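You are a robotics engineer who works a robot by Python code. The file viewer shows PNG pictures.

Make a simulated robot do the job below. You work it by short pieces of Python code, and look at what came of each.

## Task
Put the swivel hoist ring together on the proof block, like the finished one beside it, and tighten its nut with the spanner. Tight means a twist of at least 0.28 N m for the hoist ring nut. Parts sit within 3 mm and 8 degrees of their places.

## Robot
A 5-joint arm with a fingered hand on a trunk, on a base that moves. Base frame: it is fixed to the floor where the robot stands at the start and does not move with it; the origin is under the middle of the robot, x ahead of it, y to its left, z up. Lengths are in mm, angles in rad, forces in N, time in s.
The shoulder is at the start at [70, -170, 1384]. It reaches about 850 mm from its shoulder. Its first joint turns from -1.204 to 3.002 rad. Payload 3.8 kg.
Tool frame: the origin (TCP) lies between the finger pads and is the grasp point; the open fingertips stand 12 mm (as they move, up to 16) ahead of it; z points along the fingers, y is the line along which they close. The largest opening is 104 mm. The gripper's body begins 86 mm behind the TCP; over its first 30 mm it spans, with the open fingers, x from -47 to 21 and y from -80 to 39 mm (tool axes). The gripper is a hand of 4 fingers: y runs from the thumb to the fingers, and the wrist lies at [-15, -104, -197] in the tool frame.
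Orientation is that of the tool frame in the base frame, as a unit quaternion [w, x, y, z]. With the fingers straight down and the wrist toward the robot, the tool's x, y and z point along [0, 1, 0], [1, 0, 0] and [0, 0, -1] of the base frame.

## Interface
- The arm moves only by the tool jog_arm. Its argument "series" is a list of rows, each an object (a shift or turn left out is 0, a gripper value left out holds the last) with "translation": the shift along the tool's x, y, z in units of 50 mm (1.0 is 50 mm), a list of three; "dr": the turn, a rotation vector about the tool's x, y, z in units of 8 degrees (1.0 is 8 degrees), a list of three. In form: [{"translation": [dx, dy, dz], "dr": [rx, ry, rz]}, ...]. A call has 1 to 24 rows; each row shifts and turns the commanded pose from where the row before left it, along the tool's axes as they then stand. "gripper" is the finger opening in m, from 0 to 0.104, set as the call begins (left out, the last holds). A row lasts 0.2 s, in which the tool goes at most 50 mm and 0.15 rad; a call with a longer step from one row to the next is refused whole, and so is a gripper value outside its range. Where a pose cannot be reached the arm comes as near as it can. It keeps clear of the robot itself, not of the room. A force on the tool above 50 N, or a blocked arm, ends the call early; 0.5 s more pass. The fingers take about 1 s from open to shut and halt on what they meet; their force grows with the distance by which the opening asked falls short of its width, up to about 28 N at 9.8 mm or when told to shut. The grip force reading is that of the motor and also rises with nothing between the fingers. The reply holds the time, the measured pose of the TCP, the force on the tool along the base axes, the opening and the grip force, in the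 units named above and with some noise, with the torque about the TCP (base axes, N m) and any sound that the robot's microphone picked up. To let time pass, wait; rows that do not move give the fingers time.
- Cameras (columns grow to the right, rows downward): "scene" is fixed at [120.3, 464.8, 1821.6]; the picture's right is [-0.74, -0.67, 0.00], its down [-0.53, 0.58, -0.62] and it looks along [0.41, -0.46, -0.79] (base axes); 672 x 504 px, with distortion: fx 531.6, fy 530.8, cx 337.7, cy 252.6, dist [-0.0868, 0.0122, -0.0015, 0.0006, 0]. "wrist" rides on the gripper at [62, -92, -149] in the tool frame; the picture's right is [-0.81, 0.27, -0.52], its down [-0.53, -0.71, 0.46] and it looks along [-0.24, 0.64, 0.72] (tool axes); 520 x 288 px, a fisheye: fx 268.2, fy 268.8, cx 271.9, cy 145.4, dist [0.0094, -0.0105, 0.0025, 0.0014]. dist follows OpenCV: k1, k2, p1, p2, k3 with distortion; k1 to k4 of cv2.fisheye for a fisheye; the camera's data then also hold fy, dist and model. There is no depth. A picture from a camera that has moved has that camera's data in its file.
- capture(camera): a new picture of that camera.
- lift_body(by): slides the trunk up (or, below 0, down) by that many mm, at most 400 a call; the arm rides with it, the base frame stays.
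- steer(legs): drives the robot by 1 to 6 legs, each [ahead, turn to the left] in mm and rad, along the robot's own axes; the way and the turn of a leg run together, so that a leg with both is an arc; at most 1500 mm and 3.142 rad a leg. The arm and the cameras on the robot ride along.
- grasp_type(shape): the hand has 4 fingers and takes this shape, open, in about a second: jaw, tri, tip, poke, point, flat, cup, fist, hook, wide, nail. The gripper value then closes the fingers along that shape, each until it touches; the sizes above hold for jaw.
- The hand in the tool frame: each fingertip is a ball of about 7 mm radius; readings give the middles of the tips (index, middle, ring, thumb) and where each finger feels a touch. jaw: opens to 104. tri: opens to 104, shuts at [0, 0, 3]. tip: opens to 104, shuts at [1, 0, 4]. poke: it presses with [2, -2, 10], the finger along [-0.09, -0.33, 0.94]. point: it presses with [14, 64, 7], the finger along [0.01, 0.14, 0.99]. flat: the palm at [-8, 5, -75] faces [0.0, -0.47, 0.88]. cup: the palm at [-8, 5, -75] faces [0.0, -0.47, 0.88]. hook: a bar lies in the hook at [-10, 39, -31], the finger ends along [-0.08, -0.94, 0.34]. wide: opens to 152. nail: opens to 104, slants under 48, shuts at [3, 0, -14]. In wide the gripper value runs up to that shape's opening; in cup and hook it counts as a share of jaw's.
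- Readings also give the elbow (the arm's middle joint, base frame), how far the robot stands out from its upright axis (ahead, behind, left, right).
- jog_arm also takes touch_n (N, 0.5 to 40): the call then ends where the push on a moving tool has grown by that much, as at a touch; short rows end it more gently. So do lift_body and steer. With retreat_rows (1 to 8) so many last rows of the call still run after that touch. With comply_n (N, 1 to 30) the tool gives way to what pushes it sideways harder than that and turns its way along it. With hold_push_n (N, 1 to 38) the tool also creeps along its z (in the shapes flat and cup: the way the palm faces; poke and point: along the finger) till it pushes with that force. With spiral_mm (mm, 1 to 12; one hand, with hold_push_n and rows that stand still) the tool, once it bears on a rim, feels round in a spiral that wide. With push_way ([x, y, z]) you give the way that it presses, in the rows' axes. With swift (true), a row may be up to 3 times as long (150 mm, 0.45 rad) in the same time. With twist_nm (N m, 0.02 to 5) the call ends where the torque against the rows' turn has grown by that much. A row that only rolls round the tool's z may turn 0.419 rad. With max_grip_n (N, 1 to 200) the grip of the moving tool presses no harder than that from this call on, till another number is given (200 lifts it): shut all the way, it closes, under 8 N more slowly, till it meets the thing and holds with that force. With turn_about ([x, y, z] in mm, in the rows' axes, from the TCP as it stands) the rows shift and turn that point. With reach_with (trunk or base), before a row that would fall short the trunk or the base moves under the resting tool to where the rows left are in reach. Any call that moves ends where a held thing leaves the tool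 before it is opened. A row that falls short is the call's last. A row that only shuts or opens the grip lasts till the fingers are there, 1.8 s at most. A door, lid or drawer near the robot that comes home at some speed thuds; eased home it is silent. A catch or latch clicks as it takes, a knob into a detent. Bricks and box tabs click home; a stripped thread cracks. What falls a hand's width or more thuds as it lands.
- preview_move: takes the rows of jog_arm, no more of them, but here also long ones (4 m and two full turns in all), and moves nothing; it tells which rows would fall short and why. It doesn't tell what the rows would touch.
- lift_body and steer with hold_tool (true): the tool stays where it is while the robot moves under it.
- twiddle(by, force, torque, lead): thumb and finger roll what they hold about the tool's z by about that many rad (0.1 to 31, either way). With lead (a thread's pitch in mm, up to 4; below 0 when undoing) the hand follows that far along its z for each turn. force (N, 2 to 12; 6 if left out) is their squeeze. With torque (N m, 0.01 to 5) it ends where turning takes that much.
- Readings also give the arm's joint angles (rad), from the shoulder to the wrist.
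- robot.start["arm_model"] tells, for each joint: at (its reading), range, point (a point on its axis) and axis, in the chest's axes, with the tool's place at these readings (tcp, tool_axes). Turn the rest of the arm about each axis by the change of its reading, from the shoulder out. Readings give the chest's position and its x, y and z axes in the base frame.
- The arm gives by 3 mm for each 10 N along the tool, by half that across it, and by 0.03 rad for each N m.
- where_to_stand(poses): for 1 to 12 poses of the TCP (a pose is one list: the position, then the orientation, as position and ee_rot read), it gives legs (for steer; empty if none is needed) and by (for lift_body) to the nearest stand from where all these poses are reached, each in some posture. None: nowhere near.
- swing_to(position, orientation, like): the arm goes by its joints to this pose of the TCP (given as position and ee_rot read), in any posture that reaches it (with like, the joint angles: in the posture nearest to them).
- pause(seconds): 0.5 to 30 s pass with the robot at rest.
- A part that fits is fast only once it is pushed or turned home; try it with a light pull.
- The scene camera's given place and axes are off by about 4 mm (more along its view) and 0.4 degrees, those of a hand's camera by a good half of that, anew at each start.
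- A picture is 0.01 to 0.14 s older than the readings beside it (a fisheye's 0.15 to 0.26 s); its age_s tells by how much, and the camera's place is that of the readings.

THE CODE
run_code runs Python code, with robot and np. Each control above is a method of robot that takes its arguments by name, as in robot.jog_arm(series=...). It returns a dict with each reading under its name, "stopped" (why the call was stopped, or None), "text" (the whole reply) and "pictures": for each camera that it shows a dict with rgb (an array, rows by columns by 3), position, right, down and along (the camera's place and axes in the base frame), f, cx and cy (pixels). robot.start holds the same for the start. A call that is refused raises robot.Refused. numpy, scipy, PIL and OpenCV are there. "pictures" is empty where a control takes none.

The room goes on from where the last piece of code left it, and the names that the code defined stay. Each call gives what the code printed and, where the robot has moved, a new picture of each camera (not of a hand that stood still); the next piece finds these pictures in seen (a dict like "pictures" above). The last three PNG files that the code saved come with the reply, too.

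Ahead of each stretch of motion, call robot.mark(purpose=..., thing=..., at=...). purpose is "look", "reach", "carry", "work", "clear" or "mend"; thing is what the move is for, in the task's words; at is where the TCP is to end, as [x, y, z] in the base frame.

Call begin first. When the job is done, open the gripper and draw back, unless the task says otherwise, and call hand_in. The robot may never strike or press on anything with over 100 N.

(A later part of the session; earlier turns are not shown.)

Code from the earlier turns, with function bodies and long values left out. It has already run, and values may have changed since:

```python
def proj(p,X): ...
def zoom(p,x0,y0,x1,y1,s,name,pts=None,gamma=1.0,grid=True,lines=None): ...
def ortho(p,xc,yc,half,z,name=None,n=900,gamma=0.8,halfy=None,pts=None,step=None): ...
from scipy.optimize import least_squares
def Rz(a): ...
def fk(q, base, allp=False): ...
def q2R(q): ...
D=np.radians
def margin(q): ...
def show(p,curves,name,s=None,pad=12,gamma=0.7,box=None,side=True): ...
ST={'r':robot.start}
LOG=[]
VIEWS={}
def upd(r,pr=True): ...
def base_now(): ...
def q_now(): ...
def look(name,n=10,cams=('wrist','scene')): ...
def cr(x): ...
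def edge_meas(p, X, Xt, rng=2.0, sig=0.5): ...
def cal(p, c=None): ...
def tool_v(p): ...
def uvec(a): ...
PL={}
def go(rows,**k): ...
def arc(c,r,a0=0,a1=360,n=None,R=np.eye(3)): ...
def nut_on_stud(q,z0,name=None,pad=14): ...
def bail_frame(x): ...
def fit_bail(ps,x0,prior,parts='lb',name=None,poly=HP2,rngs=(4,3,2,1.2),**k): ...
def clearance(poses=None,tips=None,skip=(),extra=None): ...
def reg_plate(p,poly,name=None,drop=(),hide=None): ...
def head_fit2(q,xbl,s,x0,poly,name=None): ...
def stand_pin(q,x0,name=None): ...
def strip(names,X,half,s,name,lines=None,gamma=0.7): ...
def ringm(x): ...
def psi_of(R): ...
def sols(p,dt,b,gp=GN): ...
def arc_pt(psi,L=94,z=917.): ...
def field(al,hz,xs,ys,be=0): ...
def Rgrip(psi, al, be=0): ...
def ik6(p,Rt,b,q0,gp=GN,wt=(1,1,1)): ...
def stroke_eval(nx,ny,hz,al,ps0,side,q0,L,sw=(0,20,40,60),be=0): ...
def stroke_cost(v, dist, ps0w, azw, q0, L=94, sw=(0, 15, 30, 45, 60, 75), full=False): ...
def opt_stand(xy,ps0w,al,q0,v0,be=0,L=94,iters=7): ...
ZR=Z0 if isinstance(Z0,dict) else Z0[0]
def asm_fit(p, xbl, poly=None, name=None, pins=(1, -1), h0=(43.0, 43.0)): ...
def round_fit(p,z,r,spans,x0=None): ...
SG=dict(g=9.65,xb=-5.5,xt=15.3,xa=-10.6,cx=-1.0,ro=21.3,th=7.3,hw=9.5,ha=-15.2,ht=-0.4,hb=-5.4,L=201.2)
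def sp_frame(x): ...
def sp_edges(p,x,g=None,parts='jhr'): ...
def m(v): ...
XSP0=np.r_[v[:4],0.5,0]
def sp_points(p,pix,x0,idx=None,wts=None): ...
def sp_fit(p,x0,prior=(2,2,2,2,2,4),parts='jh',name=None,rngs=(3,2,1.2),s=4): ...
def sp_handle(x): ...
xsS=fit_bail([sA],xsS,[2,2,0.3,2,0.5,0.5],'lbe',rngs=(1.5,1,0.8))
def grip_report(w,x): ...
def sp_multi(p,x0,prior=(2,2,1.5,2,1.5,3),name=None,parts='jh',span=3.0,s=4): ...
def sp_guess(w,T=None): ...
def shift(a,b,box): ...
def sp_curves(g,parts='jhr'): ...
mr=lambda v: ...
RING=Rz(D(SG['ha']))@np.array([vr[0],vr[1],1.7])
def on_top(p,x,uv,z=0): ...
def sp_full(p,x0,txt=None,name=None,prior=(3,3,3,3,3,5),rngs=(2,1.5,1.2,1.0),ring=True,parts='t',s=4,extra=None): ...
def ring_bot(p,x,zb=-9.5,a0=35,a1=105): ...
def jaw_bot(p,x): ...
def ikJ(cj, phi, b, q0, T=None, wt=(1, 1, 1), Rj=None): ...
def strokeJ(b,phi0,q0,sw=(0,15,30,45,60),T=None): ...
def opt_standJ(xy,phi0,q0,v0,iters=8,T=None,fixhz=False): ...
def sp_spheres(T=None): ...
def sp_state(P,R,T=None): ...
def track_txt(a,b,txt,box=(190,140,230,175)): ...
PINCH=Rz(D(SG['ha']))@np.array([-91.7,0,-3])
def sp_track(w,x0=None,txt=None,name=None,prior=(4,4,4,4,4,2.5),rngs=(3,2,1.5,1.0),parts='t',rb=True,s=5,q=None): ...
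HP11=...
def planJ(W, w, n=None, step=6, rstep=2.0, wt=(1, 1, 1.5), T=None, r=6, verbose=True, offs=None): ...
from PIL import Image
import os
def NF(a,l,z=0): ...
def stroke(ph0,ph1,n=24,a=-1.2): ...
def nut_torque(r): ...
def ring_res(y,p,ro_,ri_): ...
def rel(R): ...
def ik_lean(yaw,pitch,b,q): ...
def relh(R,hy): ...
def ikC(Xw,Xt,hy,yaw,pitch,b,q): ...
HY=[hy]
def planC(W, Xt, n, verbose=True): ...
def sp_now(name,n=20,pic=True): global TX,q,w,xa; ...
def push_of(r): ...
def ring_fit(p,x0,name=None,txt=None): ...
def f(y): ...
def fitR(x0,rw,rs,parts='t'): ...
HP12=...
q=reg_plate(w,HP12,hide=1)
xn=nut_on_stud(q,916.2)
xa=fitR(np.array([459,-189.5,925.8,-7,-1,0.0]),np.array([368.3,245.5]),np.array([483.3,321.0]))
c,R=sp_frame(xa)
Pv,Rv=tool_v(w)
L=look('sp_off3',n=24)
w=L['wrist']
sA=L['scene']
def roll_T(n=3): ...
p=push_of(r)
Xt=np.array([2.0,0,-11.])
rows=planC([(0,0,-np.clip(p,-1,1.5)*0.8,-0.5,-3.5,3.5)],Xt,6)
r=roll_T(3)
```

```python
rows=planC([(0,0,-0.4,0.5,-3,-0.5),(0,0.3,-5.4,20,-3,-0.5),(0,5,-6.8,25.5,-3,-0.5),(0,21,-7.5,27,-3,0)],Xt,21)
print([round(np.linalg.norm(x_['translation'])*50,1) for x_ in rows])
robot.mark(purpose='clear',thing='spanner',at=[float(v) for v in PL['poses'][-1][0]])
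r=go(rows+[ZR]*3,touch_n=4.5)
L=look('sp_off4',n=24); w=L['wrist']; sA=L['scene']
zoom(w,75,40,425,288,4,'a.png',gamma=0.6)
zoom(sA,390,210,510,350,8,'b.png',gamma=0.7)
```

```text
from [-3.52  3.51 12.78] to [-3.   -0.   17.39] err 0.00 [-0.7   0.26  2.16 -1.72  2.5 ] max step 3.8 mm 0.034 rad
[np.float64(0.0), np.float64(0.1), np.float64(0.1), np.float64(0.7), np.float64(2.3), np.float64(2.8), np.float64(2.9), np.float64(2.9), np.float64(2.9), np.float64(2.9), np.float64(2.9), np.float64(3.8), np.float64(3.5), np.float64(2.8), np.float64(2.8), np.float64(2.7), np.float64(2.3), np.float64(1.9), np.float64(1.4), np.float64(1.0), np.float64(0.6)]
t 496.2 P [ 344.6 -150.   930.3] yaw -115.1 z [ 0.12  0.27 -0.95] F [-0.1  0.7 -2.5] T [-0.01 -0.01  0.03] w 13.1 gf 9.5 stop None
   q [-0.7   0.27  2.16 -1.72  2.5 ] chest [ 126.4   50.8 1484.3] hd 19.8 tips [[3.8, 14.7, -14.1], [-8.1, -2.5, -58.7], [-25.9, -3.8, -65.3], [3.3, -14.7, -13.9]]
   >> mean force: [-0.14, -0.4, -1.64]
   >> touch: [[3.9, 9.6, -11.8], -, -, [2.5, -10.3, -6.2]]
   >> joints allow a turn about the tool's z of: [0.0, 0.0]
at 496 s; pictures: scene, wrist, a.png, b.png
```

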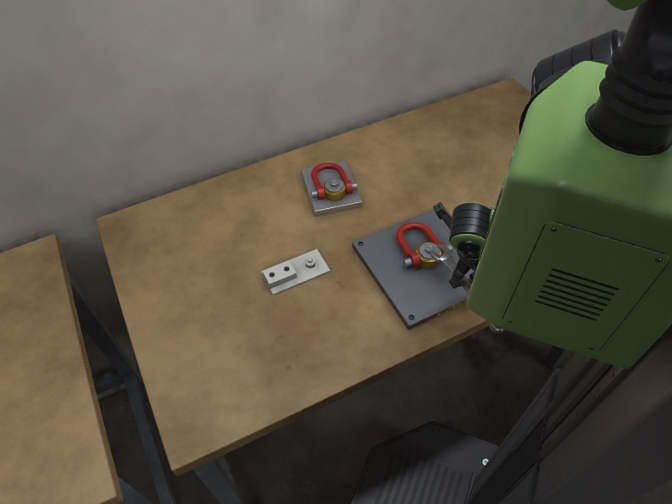

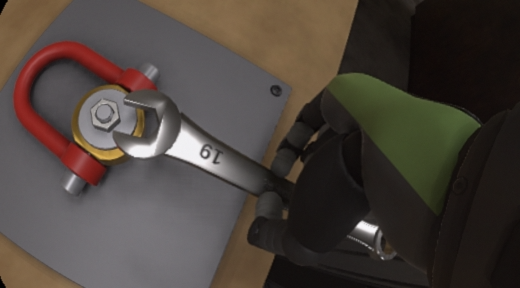

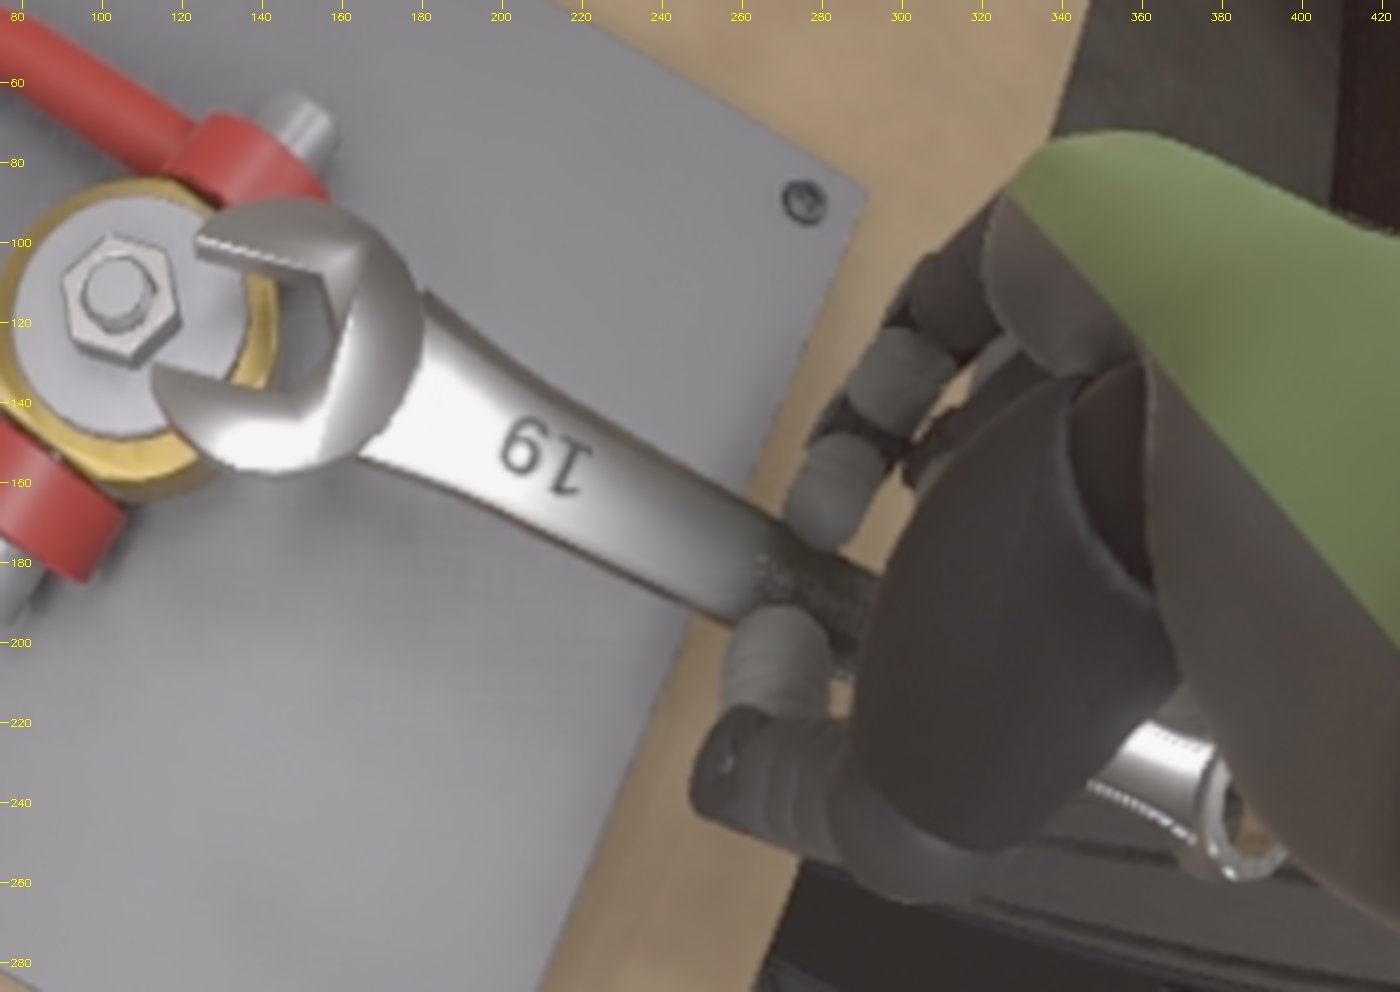

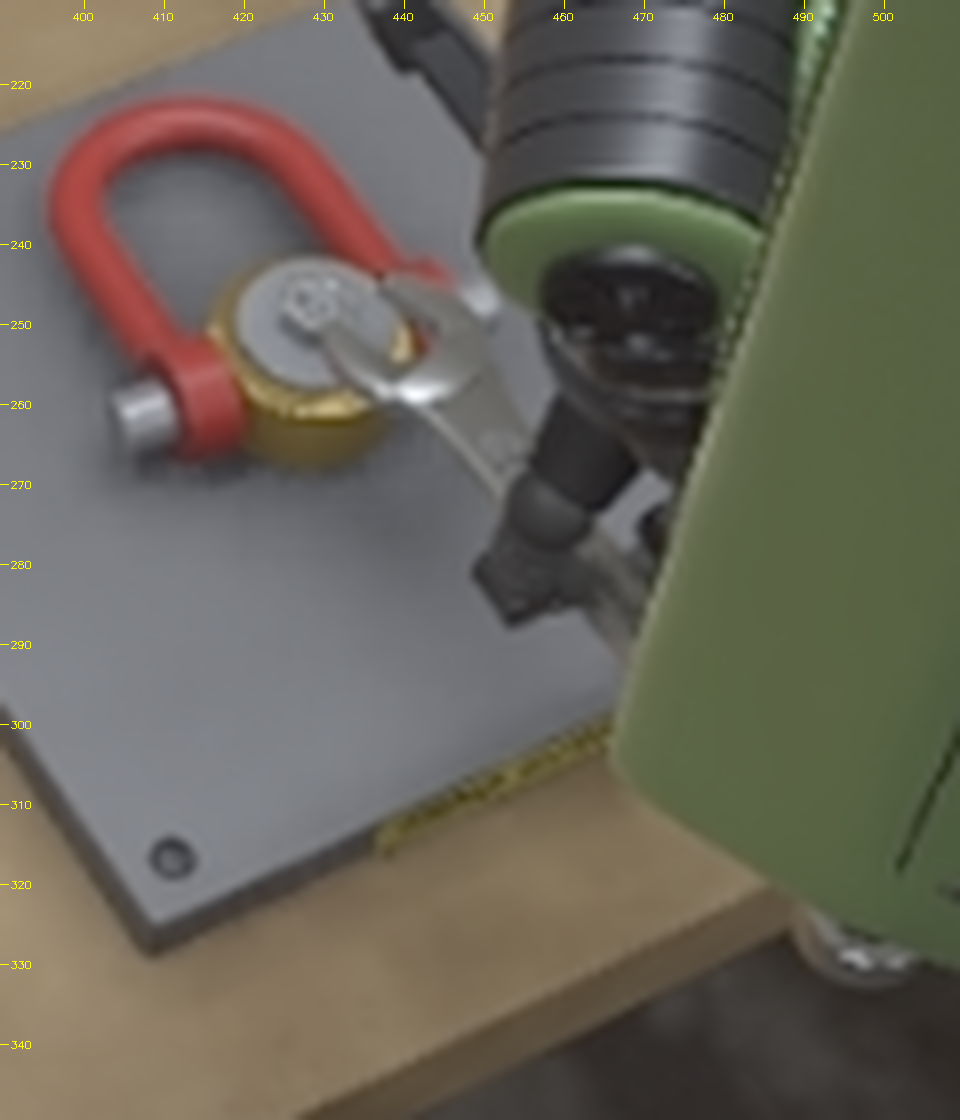

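```python
HP13=np.array([(105,135),(118,85),(170,85),(185,108),(272,165),(300,105),(325,75),(350,65),(520,100),(520,288),(420,288),(330,275),(280,270),(240,250),(250,198),(160,160),(118,160)],np.float32)
q=reg_plate(w,HP13,hide=1); sc=cal(sA)
xn=nut_on_stud(q,916.2,name='b.png'); print(xn)
Pv,Rv=tool_v(w); PINT=np.array([2.5,-0.6,-9.3])
x=np.array([433,-186,945,-7,0,-1.0]); x0=x.copy()
for rg in (3,2.5,1.5,1.0):
    M=[edge_meas(q,X,Xt,rg) for X,Xt in sp_edges(q,x,None,'jt')] if rg<2.9 else None
    def f(y):
        c,R=sp_frame(y); out=[(proj(q,(c+R@RING)[None])[0]-[387.5,243.5]),(y-x0)/np.array([6,6,6,6,8,5]),(Rv.T@(c+R@PINCH-Pv)-PINT)*np.array([0.3,0.8,0.8]),(proj(q,(c+R@np.array([15.3,-9.7,-0.3]))[None])[0]-[123.5,99.5])*0.5,(proj(q,(c+R@np.array([15.3,9.7,-0.3]))[None])[0]-[113,130.5])*0.5]
        if M: out+=[((proj(q,X)-e)*nr).sum(1)*np.clip((st-2)/5,0,1)*0.6 for (X,Xt),(e,nr,st) in zip(sp_edges(q,y,None,'jt'),M)]
        return np.concatenate(out)
    x=least_squares(f,x,loss='soft_l1',f_scale=0.5).x
c,R=sp_frame(x); SPT=(Rv.T@(c-Pv),Rv.T@R); print(x,SPT[0],'dt',-SPT[1][:,2],sp_state(Pv,Rv)); grip_report(w,x)
show(q,[X for X,_ in sp_edges(q,x,None,'th')]+[arc(c+R@RING,15.2,0,360,R=R@Rz(D(SG['ha'])))[0]],'a.png',side=False,s=5)
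print(XSP0)
```

```text
fit [ 0.53 -0.22 -0.17  0.41  0.4  -2.86] rms 0.31 px n 73
[(np.float32(12.1), [915.1, 24.9, -0.2, 0.1]), (np.float32(11.6), [914.9, 21.4, -0.2, 0.1]), (np.float32(11.3), [914.4, 22.7, 0.0, -0.1]), (np.float32(11.1), [914.4, 22.9, 0.0, -0.0])]
[915.08  24.93  -0.24   0.09]
[ 432.03 -184.15  940.34   -5.75    1.62    1.7 ] [93.84 -7.75 -6.8 ] dt [-0.03  0.28  0.96] (array([ 432.03, -184.15,  940.34]), np.float64(-5.750902393953508), np.float64(1.9951070180897836), np.float64(1.2417833649915893))
handle yaw -20.3 psi -115.1 handle dir in tool [ 1.   -0.07  0.05] normal in tool [ 0.03 -0.28 -0.96] jaw in tool [93.84 -7.75 -6.8 ]
  tip [-91.65 -16.11  -2.3 ] touch [-91.07 -10.6   -3.06]
  tip [-104.74  -11.15   44.93] touch None
  tip [-90.09  12.11   5.82] touch [-90.77  10.12  -2.84]
[925.   269.61 868.02  74.42   0.5    0.  ]
at 496 s; pictures: b.png, a.png
```

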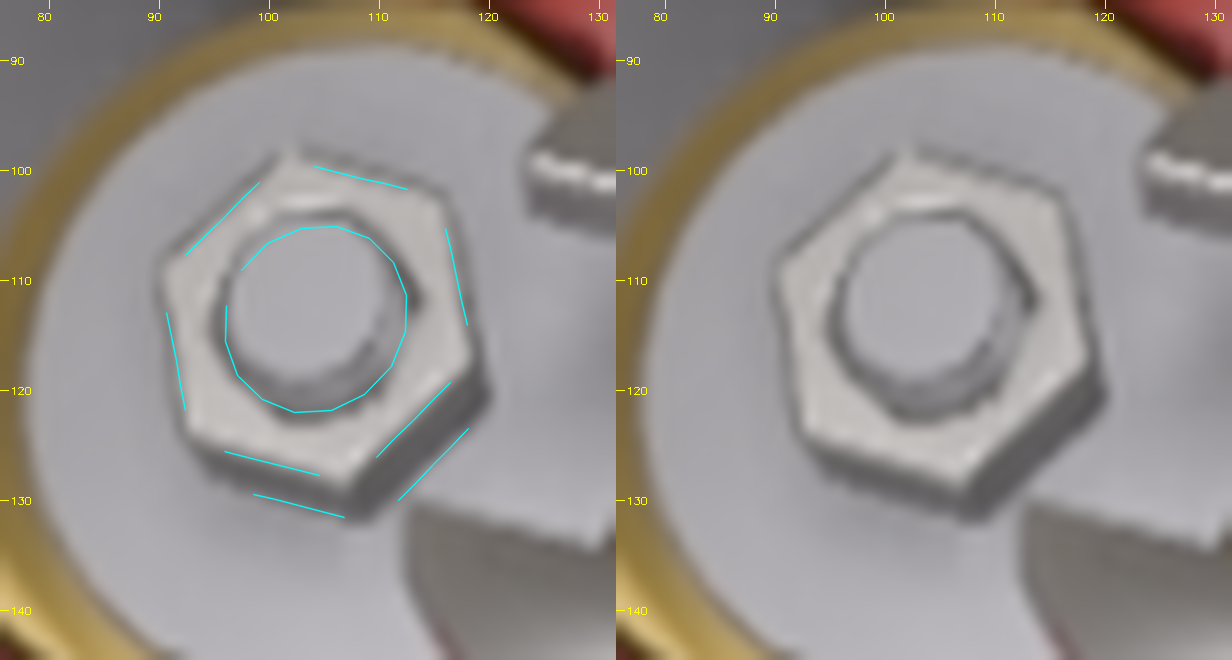

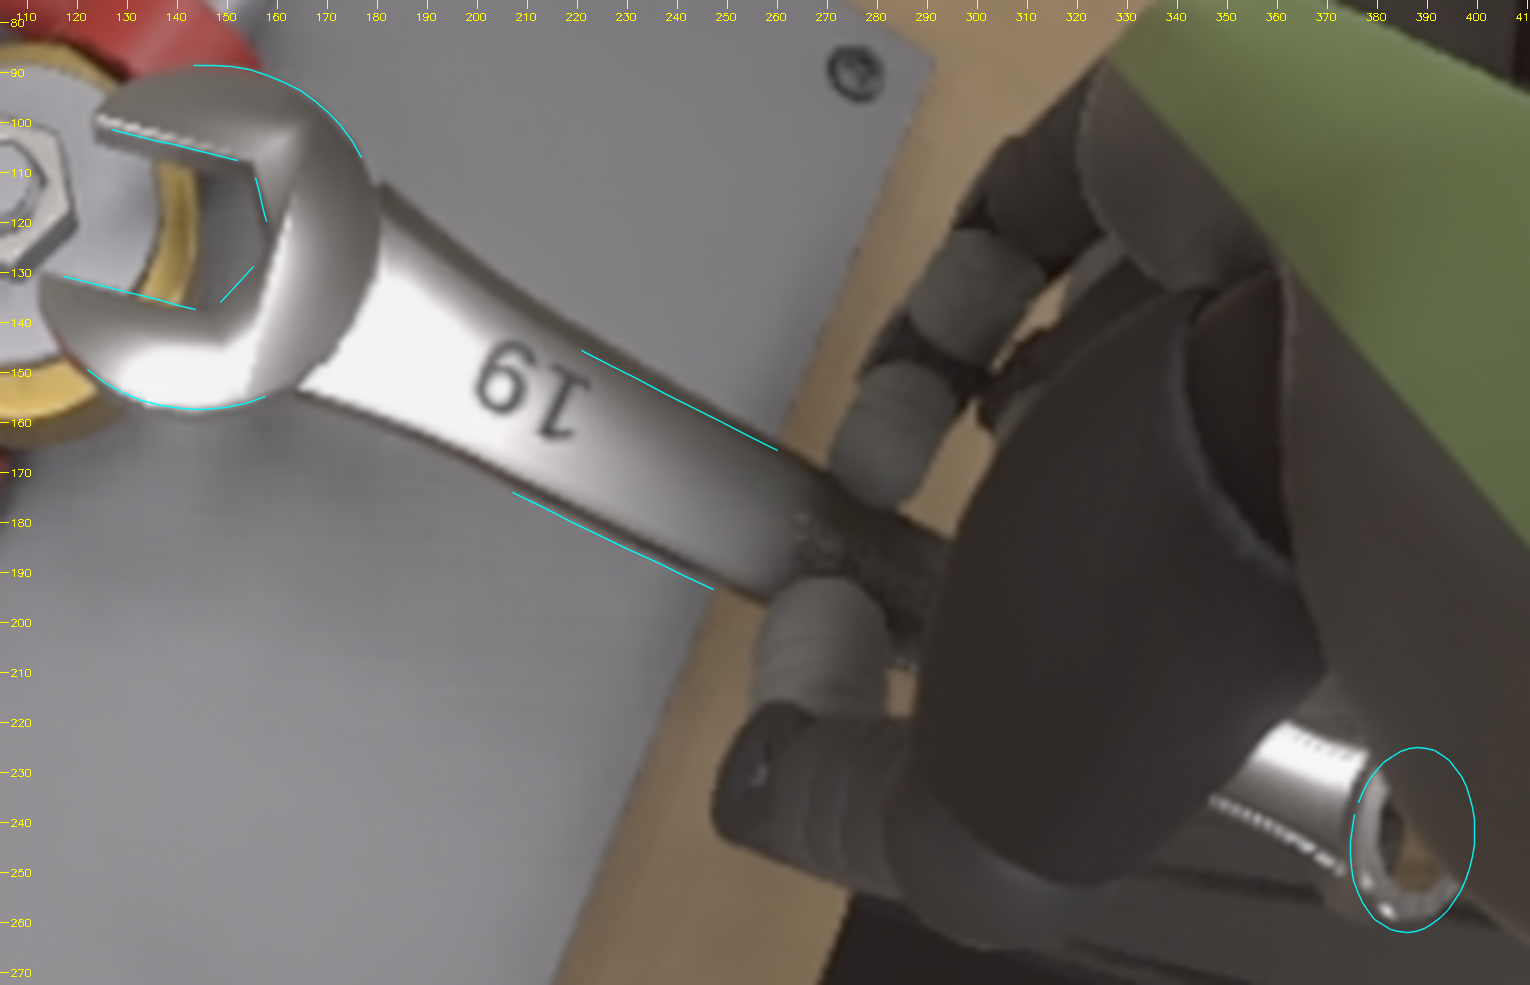

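```python
print(xsS)
SS=sp_spheres()
b0=base_now(); qn=q_now(); cj=np.array([925,269.6,868.3])
for hd in (50,58,66,74,82):
    s=''
    for cz in (1400,1360,1320,1280):
        b=np.array([b0[0],b0[1],D(hd),cz]); best=None
        for qi in ([0.47,0.74,0.35,-0.95,1.56],[0.5,0.9,0.9,-0.5,1.4]):
            qq,e,r_=ikJ(cj,74.4,b,np.array(qi),SPT,(1,0.4,0.3))
            sc_=e+np.linalg.norm(r_*[1,0.4,0.3])
            if best is None or sc_<best[0]: best=(sc_,qq,e,r_)
        s+=' | r%5.1f p%5.1f y%5.1f e%.0f el%.2f'%(*best[3],best[2],best[1][2])
    print(hd,s)
```

```text
[ 461.22 -190.12  897.89  -25.85    5.17    0.11]
50  | r -4.1 p-17.7 y-18.2 e1 el0.20 | r -0.5 p -3.8 y -1.3 e0 el0.24 | r -0.0 p  0.4 y -0.1 e0 el0.57 | r -0.1 p  1.8 y -0.7 e0 el0.75
58  | r -3.4 p -3.7 y -8.7 e0 el0.14 | r  0.7 p  2.3 y  2.1 e0 el0.03 | r -0.3 p  8.3 y -2.3 e0 el0.61 | r -0.5 p  9.8 y -3.0 e0 el0.77
66  | r -3.5 p  3.4 y -7.3 e0 el0.03 | r  1.1 p  9.2 y  1.3 e0 el0.04 | r  0.2 p 16.2 y -3.2 e0 el0.52 | r -0.1 p 17.9 y -4.3 e0 el0.68
74  | r -5.7 p 10.7 y -7.5 e0 el0.03 | r -0.1 p 15.5 y -3.1 e0 el0.03 | r  4.0 p 17.5 y  4.4 e0 el0.04 | r  1.5 p 24.6 y -5.3 e0 el0.49
82  | r-10.4 p 17.5 y -5.7 e0 el0.03 | r -4.4 p 21.9 y -5.9 e0 el0.03 | r  1.0 p 23.6 y -4.6 e0 el0.03 | r  5.4 p 23.8 y  3.2 e0 el0.03
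at 496 s; pictures: none, as the robot has not moved
```

```python
for hd in (19.8,28,36,42,48):
    s=''
    for cz in (1370,1340,1310,1280,1250):
        b=np.array([b0[0],b0[1],D(hd),cz]); best=None
        for qi in ([0.47,0.74,0.35,-0.95,1.56],[0.9,0.4,0.6,-0.5,1.0]):
            qq,e,r_=ikJ(cj,74.4,b,np.array(qi),SPT,(1,0.5,0.3))
            sc_=e+np.linalg.norm(r_*[1,0.5,0.3])
            if best is None or sc_<best[0]: best=(sc_,qq,e,r_)
        s+=' | r%5.1f p%5.1f y%5.1f e%.0f el%.2f'%(*best[3],best[2],best[1][2])
    print(hd,s)
seen_=set()
for e in LOG:
    k=(round(e['chest position'][0],-1),round(e['chest position'][1],-1),round(e['chest position'][2],-1),round(np.degrees(e['robot x, y, heading'][2])))
    if k not in seen_: seen_.add(k)
print(sorted(seen_,key=lambda k:k[2])[:12])
# torso's lower corner
B=Rz(b0[2])
for z in (1000,1050,1100,1150,1200):
    rr=least_squares(lambda X:proj(sc,np.r_[X,z][None])[0]-[467,305],[200.,150.]); print(z,(B.T@np.r_[rr.x-b0[:2],0]).round(0))
for g in (1,-1): 
    try: print(g,head_fit2(q,xsS,g,np.array([42.6,0,0.]),HP13,name='a.png' if g==1 else 'b.png'))
    except Exception as ex: print(ex)
```

```text
19.8  | r  7.5 p-40.0 y-41.4 e47 el0.19 | r  6.6 p-41.1 y-40.2 e31 el0.19 | r  5.3 p-41.6 y-37.8 e16 el0.19 | r  1.8 p-37.9 y-26.8 e3 el0.19 | r -0.9 p-28.1 y -9.3 e1 el0.19
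28  | r  4.5 p-36.5 y-37.6 e27 el0.19 | r  3.1 p-36.5 y-34.4 e11 el0.19 | r -0.7 p-27.5 y-15.2 e1 el0.20 | r -0.6 p-19.7 y -2.8 e0 el0.21 | r  0.2 p-15.6 y  3.7 e0 el0.24
36  | r  0.9 p-31.5 y-31.5 e8 el0.19 | r -1.4 p-20.2 y-10.7 e1 el0.21 | r -0.3 p-13.2 y -0.1 e0 el0.25 | r  0.6 p -9.6 y  5.2 e0 el0.37 | r  0.9 p -8.2 y  6.3 e0 el0.54
42  | r -2.2 p-19.4 y-14.7 e1 el0.21 | r -0.6 p-10.3 y -1.9 e0 el0.25 | r  0.4 p -6.2 y  3.1 e0 el0.41 | r  0.5 p -4.7 y  3.4 e0 el0.60 | r  0.5 p -4.1 y  3.1 e0 el0.73
48  | r -1.6 p -8.5 y -5.5 e0 el0.22 | r  0.1 p -2.9 y  0.8 e0 el0.37 | r  0.1 p -0.9 y  0.6 e0 el0.59 | r -0.0 p  0.0 y -0.0 e0 el0.73 | r -0.1 p  0.6 y -0.4 e0 el0.83
[(130.0, 50.0, 1310.0, 74), (130.0, 50.0, 1320.0, 74), (130.0, 50.0, 1380.0, 44), (130.0, 50.0, 1380.0, -16), (0.0, -0.0, 1380.0, 0), (120.0, 50.0, 1380.0, -16), (130.0, 50.0, 1410.0, 74), (120.0, 50.0, 1410.0, 74), (130.0, 50.0, 1420.0, 74), (130.0, 50.0, 1430.0, -16), (130.0, 50.0, 1430.0, 23), (130.0, 50.0, 1430.0, 74)]
1000 [ 121. -175.    0.]
1050 [ 122. -140.    0.]
1100 [ 123. -106.    0.]
1150 [123. -71.   0.]
1200 [124. -37.   0.]
fit [44.25 -0.49 -0.01] rms 0.39 px n 27
1 [44.25 -0.49 -0.01]
fit [43.36  0.7   0.02] rms 0.61 px n 18
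-1 [43.36  0.7   0.02]
at 496 s; pictures: a.png, b.png
```

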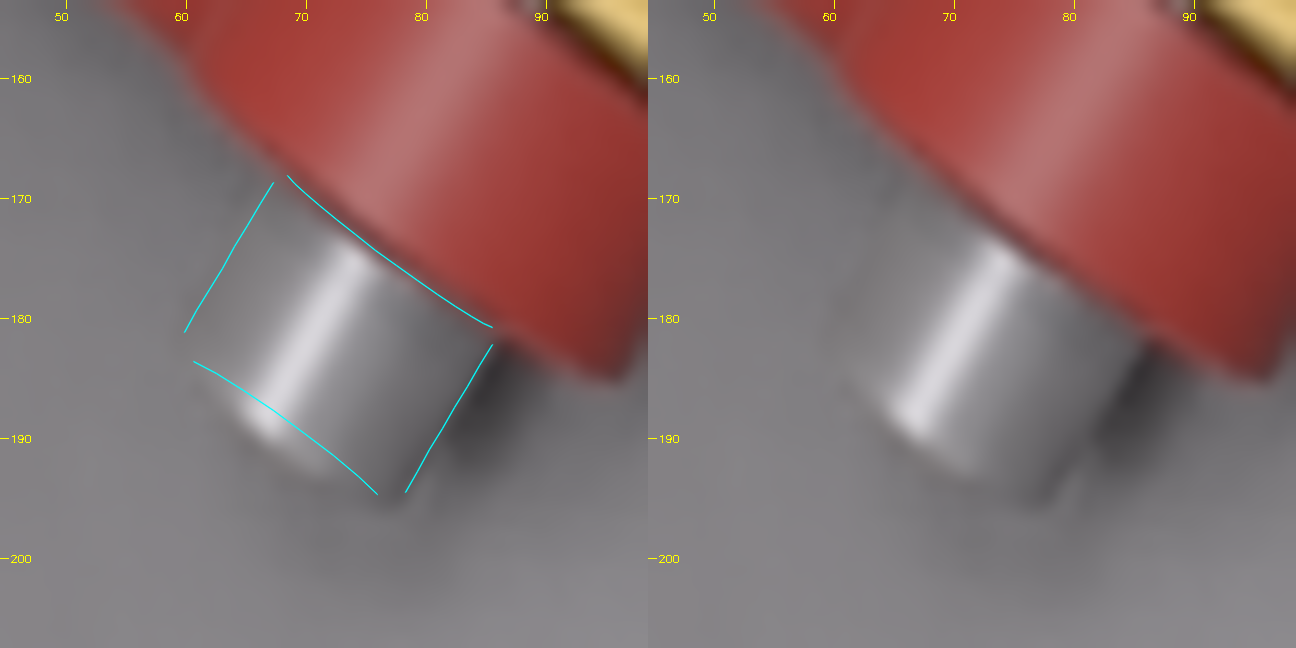

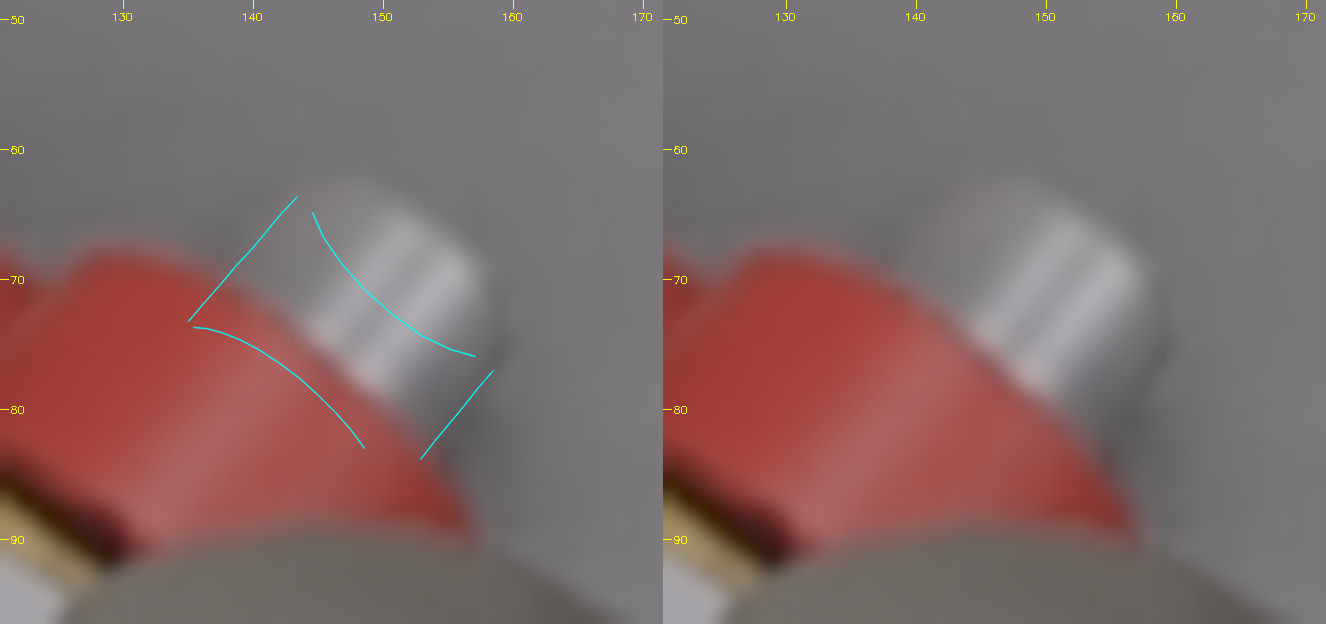

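```python
ims=[]
c,R=bail_frame(xsS)
for k in ('sp_o6','sp_off2'):
    v=reg_plate(VIEWS[k]['wrist'],HP12,hide=1)
    top=c+R[:,1]*45; uv=proj(v,top[None])[0]; print(k,'cam along pin axis %.1f'%((np.array(v['position'])-c)@R[:,1]))
    zoom(v,uv[0]-35,uv[1]-35,uv[0]-35+70,uv[1]-35+70,10,'_z.png',gamma=0.7); ims.append(np.array(Image.open('_z.png'))[:690,:690])
    print(asm_fit(v,xsS,poly=HP12,pins=(1,)))
os.remove('_z.png'); Image.fromarray(np.hstack(ims)).save('a.png')
for k in ('sp_near2','sp_near3','sp_home'):
    v=reg_plate(VIEWS[k]['wrist'],HP11,hide=1); print(k,'cam along pin axis %.1f'%((np.array(v['position'])-c)@R[:,1]))
xs2=fit_bail([sc],xsS,prior=[2,2,0.5,3,1,1]); print(xs2); print(asm_fit(sc,xs2,name='b.png'))
```

```text
fit [ 0.2  -0.31 -0.21  0.55  0.2  -0.61] rms 0.30 px n 38
sp_o6 cam along pin axis 71.1
fit [43.21 43.  ] rms 0.56 px n 11
[43.21 43.  ]
fit [-0.07 -0.61 -0.05  0.56 -0.23 -0.91] rms 0.24 px n 44
sp_off2 cam along pin axis 64.9
fit [43.79 43.  ] rms 0.66 px n 15
[43.79 43.  ]
fit [ 0.32 -0.39 -1.37  0.58 -0.32 -0.89] rms 0.30 px n 77
sp_near2 cam along pin axis -94.8
fit [-0.05 -0.08 -0.82  1.53  0.25 -1.57] rms 0.28 px n 56
sp_near3 cam along pin axis -38.4
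fit [ 1.08  0.72 -0.45  0.16  1.81 -0.44] rms 0.31 px n 86
sp_home cam along pin axis -11.0
fit [ 461.43 -190.72  897.91  -25.76    5.12    0.19] rms 0.45 px n 56
[ 461.43 -190.72  897.91  -25.76    5.12    0.19]
fit [44.98 43.2 ] rms 0.19 px n 27
[44.98 43.2 ]
at 496 s; pictures: a.png, b.png
```

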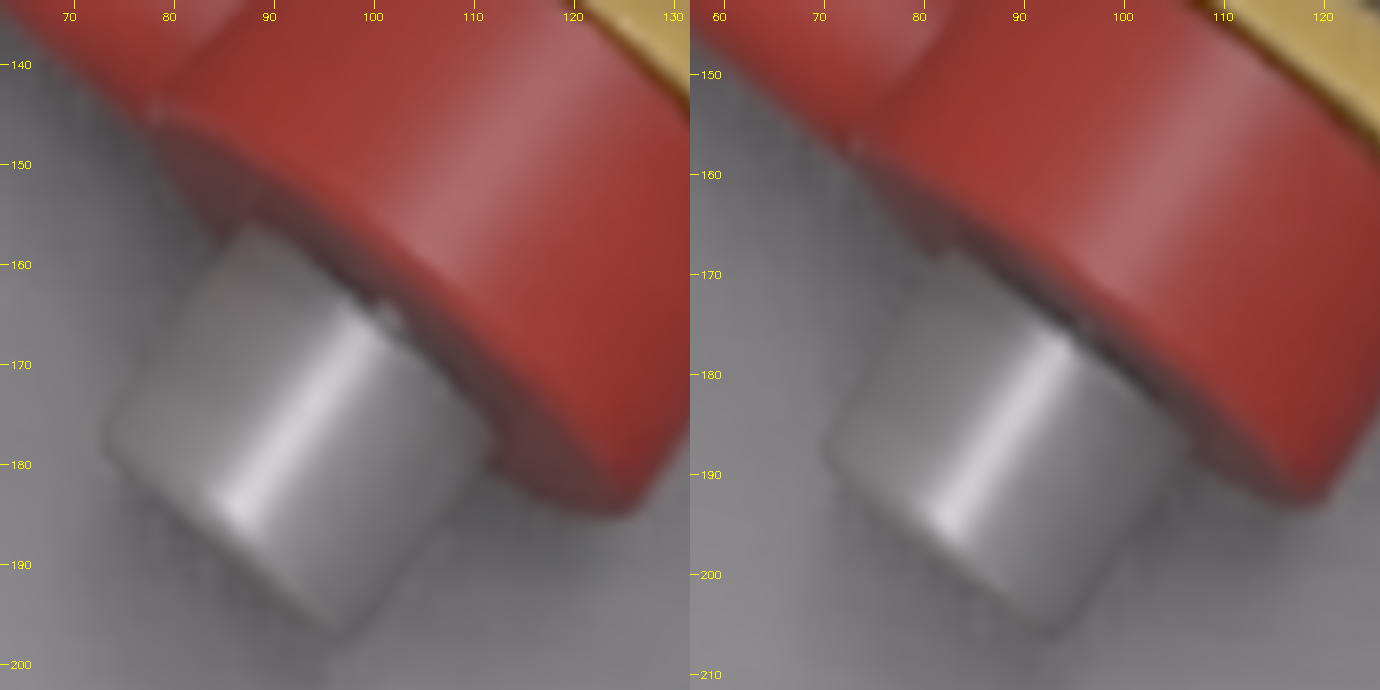

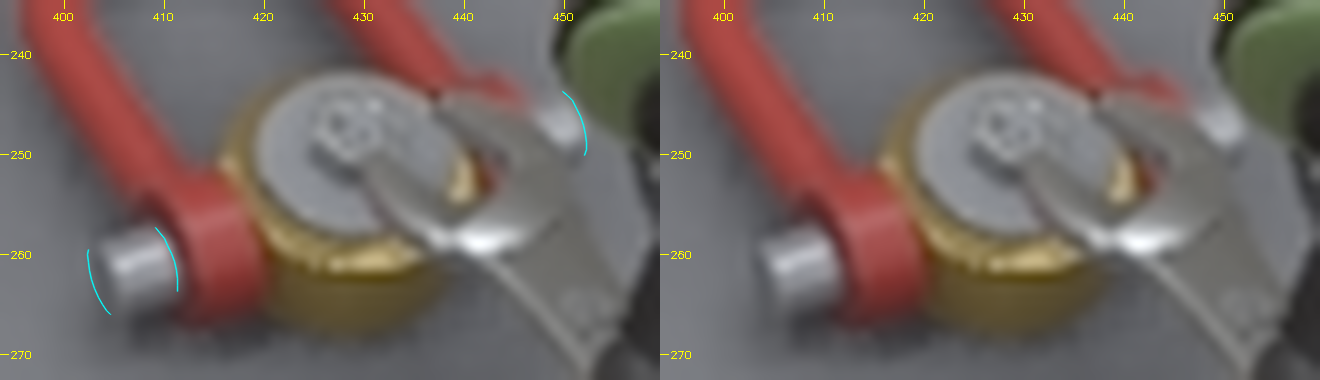

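```python
bF=np.array([b0[0],b0[1],D(49),1325.]); qF,e,r_=ikJ(cj,74.4,bF,np.array([0.5,0.6,0.6,-0.7,1.3]),SPT,(1,0.5,0.3)); print(qF,e,r_,fk(qF,bF)[0])
qn=q_now(); b49=np.array([b0[0],b0[1],D(49),b0[3]])
for t in np.linspace(0,1,11):
    qq=qn+(qF-qn)*t; P,R=fk(qq,b49); s=sp_state(P,R); print('%.1f'%t,P.round(0),s[0].round(0),np.round(s[1:],1),'| at 19.8',fk(qq,b0)[0].round(0))
```

```text
[ 0.84  0.46  0.52 -1.22  1.14] 0.0043974024145995725 [ 0.07 -0.76  0.4 ] [876.71 189.51 855.36]
0.0 [415. -17. 932.] [509.  -5. 941.] [23.3  1.8  1.1] | at 19.8 [ 346. -149.  932.]
0.1 [463.  10. 905.] [555.  32. 915.] [29.8  1.2  1.3] | at 19.8 [ 401. -149.  905.]
0.2 [515.  37. 887.] [603.  69. 897.] [36.   0.6  1.1] | at 19.8 [ 459. -150.  887.]
0.3 [568.  64. 877.] [652. 105. 889.] [41.7  0.2  0.7] | at 19.8 [ 518. -153.  877.]
0.4 [621.  89. 876.] [701. 138. 888.] [47.1 -0.1  0.2] | at 19.8 [ 577. -157.  876.]
0.5 [674. 113. 883.] [749. 168. 896.] [52.2 -0.3 -0.3] | at 19.8 [ 635. -162.  883.]
0.6 [724. 134. 898.] [795. 195. 911.] [56.9 -0.3 -0.6] | at 19.8 [ 689. -168.  898.]
0.7 [771. 152. 920.] [836. 219. 932.] [61.5 -0.2 -0.8] | at 19.8 [ 738. -175.  920.]
0.8 [812. 167. 947.] [872. 239. 960.] [65.9 -0.3 -0.7] | at 19.8 [ 782. -182.  947.]
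0.9 [848. 180. 979.] [902. 256. 992.] [70.3 -0.4 -0.3] | at 19.8 [ 819. -188.  979.]
1.0 [ 877.  190. 1015.] [ 925.  270. 1028.] [74.8 -0.7  0.3] | at 19.8 [ 849. -194. 1015.]
at 496 s; pictures: none, as the robot has not moved
```

```python
rows=planJ([(np.array([436,-176,958.]),-4),(np.array([480,-135,980.]),2)],w,n=10,wt=(0.3,1,0.5),step=8)
clearance(PL['poses'],ST['r']['fingertips'],extra=SS)
print([np.round(sp_state(*p)[1:],0).tolist() for p in PL['poses'][::3]])
OFFS=PL['offs']
robot.mark(purpose='carry',thing='spanner',at=[877.,190.,856.])
r=go(rows)
if r['stopped'] is None and r['grip_width']>9 and r['touch'][0] is not None and r['touch'][3] is not None:
    r=upd(robot.steer(legs=[[0,float(D(49)-base_now()[2])]]))
L=look('sp_back1',n=8); w=L['wrist']; sA=L['scene']
```

```text
off [ 0.44 -0.49  0.49] rot [-0.21 -0.15 -0.27] rows 10 max step 9.8 mm 0.023 rad end res [5.2 0.2 0.2] err 0.01 [-0.58  0.24  2.27 -1.87  2.34]
  clear ['10nut30', '14nut30', '22nut30', '24nut28', '27nut28', '31nut28', '37nut28', '44nut28', '49nut28', '51nut28']
[[-6.0, 2.0, 1.0], [-3.0, 1.0, 3.0], [-0.0, 1.0, 4.0], [2.0, 1.0, 5.0]]
t 498.7 P [ 388.  -112.9  970.8] yaw -107.5 z [ 0.11  0.34 -0.93] F [-0.9 -0.2 -2.3] T [ 0.05 -0.01 -0.02] w 13.1 gf 8.5 stop None
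   q [-0.58  0.24  2.27 -1.87  2.34] chest [ 126.6   51.  1484.3] hd 19.8 tips [[3.8, 14.7, -14.1], [-8.1, -2.5, -58.7], [-25.9, -3.8, -65.3], [3.3, -14.7, -13.9]]
   >> touch: [[4.7, 9.6, -11.7], -, -, [1.5, -10.0, -7.1]]
   >> joints allow a turn about the tool's z of: [0.0, 0.0]
t 500.6 P [434.6  37.1 971.2] yaw -77.8 z [-0.07  0.35 -0.93] F [ 0.6 -0.5 -2.1] T [ 0.05  0.01 -0.02] w 13.4 gf 9.4 stop None
   q [-0.58  0.24  2.27 -1.87  2.33] chest [ 126.6   50.7 1484.3] hd 49.2 tips [[3.1, 14.0, -13.3], [-8.1, -2.5, -58.7], [-25.9, -3.8, -65.3], [4.2, -14.2, -14.6]]
   >> touch: [[3.3, 9.6, -12.2], -, -, [0.0, -8.9, -7.6]]
at 501 s; pictures: scene, wrist
```

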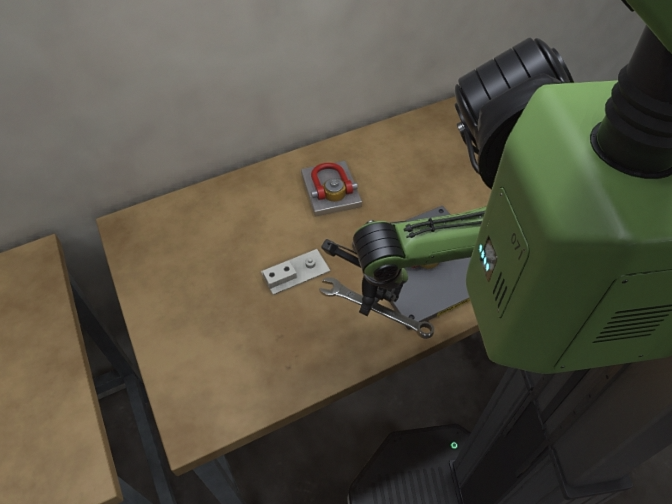

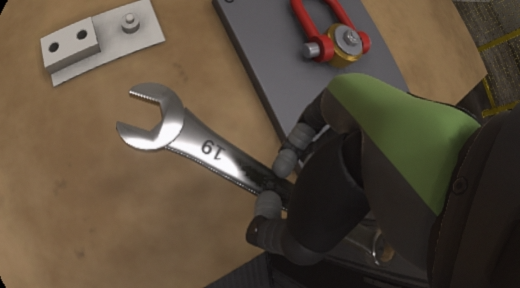

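```python
zj=868.3+(base_now()[3]-1335)
rows=planJ([(np.array([925,269.6,zj]),74.4)],w,n=22,wt=(1,1,0.4),offs=OFFS)
clearance(PL['poses'][::3],ST['r']['fingertips'],extra=SS)
print([np.round(sp_state(*p)[1:],0).tolist() for p in PL['poses'][::3]], 'margin',min(margin(x_) for x_ in PL['qs']))
tl=max(np.abs(sp_state(*p)[2:]).max() for p in PL['poses'])
if tl<10:
    robot.mark(purpose='carry',thing='spanner',at=[877.,190.,856.])
    r=go(rows)
    if r['stopped'] is None and r['grip_width']>9 and r['touch'][0] is not None and r['touch'][3] is not None:
        r=upd(robot.lift_body(by=-122))
    r=upd(robot.pause(seconds=0.5))
    L=look('sp_back2',n=16); w=L['wrist']; sA=L['scene']
```

```text
off [ 0.44 -0.49  0.49] rot [-0.21 -0.15 -0.27] rows 22 max step 29.0 mm 0.058 rad end res [ 0.3 -1.3  1.2] err 0.04 [ 0.86  0.46  0.44 -1.15  1.13]
  clear ['102plate24', '96plate26', '103holder28', '107holder20', '110holder23', '111holder26', '136holder26', '134table26']
[[32.0, 1.0, 5.0], [35.0, 0.0, 3.0], [39.0, -0.0, -0.0], [45.0, -0.0, -3.0], [52.0, 1.0, -3.0], [61.0, 1.0, -3.0], [70.0, 1.0, -1.0], [75.0, -1.0, 0.0]] margin 0.05627647701817717
t 505.4 P [ 877.6  187.7 1005.2] yaw -32.8 z [-0.21  0.2  -0.96] F [ 0.5 -0.2 -2.7] T [0. 0. 0.] w 13.6 gf 9.3 stop None
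   q [ 0.85  0.46  0.46 -1.16  1.13] chest [ 126.3   50.6 1484.6] hd 49.1 tips [[3.4, 15.6, -13.0], [-8.1, -2.5, -58.7], [-25.9, -3.8, -65.3], [3.9, -14.9, -15.4]]
   >> touch: [[3.1, 9.4, -11.9], -, -, [0.2, -8.3, -8.0]]
   >> joints allow a turn about the tool's z of: [0.0, 0.0]
t 507.4 P [877.7 188.2 882.6] yaw -32.9 z [-0.21  0.2  -0.96] F [-0.4 -0.3 -0.7] T [0.01 0.03 0.01] w 13.5 gf 9.3 stop None
   q [ 0.86  0.46  0.44 -1.15  1.13] chest [ 124.7   50.8 1364.1] hd 49.1 tips [[3.4, 15.6, -13.0], [-8.1, -2.5, -58.7], [-25.9, -3.8, -65.3], [3.9, -14.9, -15.4]]
   >> touch: [[3.2, 9.7, -12.4], -, -, [0.1, -8.9, -8.1]]
t 507.9 P [877.4 186.9 882.6] yaw -32.9 z [-0.21  0.2  -0.96] F [ 1.4 -0.6 -1.9] T [0. 0. 0.] w 13.5 gf 8.5 stop None
   q [ 0.86  0.46  0.44 -1.15  1.13] chest [ 124.9   50.8 1364.1] hd 49.1 tips [[3.4, 15.6, -13.0], [-8.1, -2.5, -58.7], [-25.9, -3.8, -65.3], [3.9, -14.9, -15.4]]
   >> mean force: [-0.11, 0.01, -2.05]
   >> touch: [[2.5, 10.2, -12.2], -, -, [-0.2, -8.4, -8.0]]
at 508 s; pictures: scene, wrist
```

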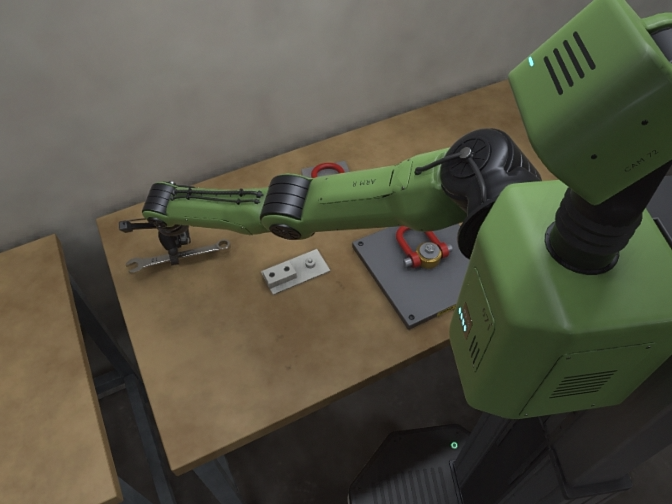

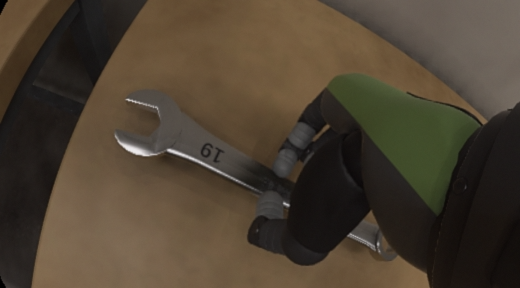

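```python
robot.mark(purpose='carry',thing='spanner',at=[877.,188.,858.])
r=upd(robot.lift_body(by=-26,touch_n=2.5))
r=upd(robot.pause(seconds=0.5))
L=look('sp_back3',n=16); w=L['wrist']; sA=L['scene']
zoom(w,90,60,425,288,4,'a.png',gamma=0.6)
zoom(sA,110,205,250,295,9,'b.png',gamma=0.7)
```

```text
t 510.1 P [878.4 188.1 858.8] yaw -33.0 z [-0.21  0.2  -0.96] F [ 0.7 -0.2 -1.3] T [-0.01  0.01  0.01] w 12.3 gf 8.8 stop the force on the tool changed by as much as was asked; the commanded pose is now the measured one
   q [ 0.86  0.46  0.45 -1.15  1.13] chest [ 127.3   50.7 1341.6] hd 49.1 tips [[2.8, 14.6, -12.5], [-8.1, -2.5, -58.7], [-25.9, -3.8, -65.3], [3.0, -15.5, -14.6]]
   >> touch: [[2.8, 9.9, -11.9], -, -, [-0.5, -10.2, -7.4]]
   >> stopped: the force on the tool changed by as much as was asked; the commanded pose is now the measured one
t 510.6 P [878.2 188.5 858.9] yaw -32.9 z [-0.21  0.2  -0.96] F [-0.2  0.4 -1.2] T [ 0.01 -0.01  0.  ] w 12.3 gf 9.4 stop None
   q [ 0.86  0.46  0.44 -1.15  1.13] chest [ 127.1   50.7 1341.5] hd 49.1 tips [[2.8, 14.6, -12.5], [-8.1, -2.5, -58.7], [-25.9, -3.8, -65.3], [3.0, -15.5, -14.6]]
   >> mean force: [0.09, -0.16, -1.51]
   >> touch: [[2.9, 9.8, -12.0], -, -, [0.5, -10.0, -7.2]]
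at 511 s; pictures: scene, wrist, a.png, b.png
```

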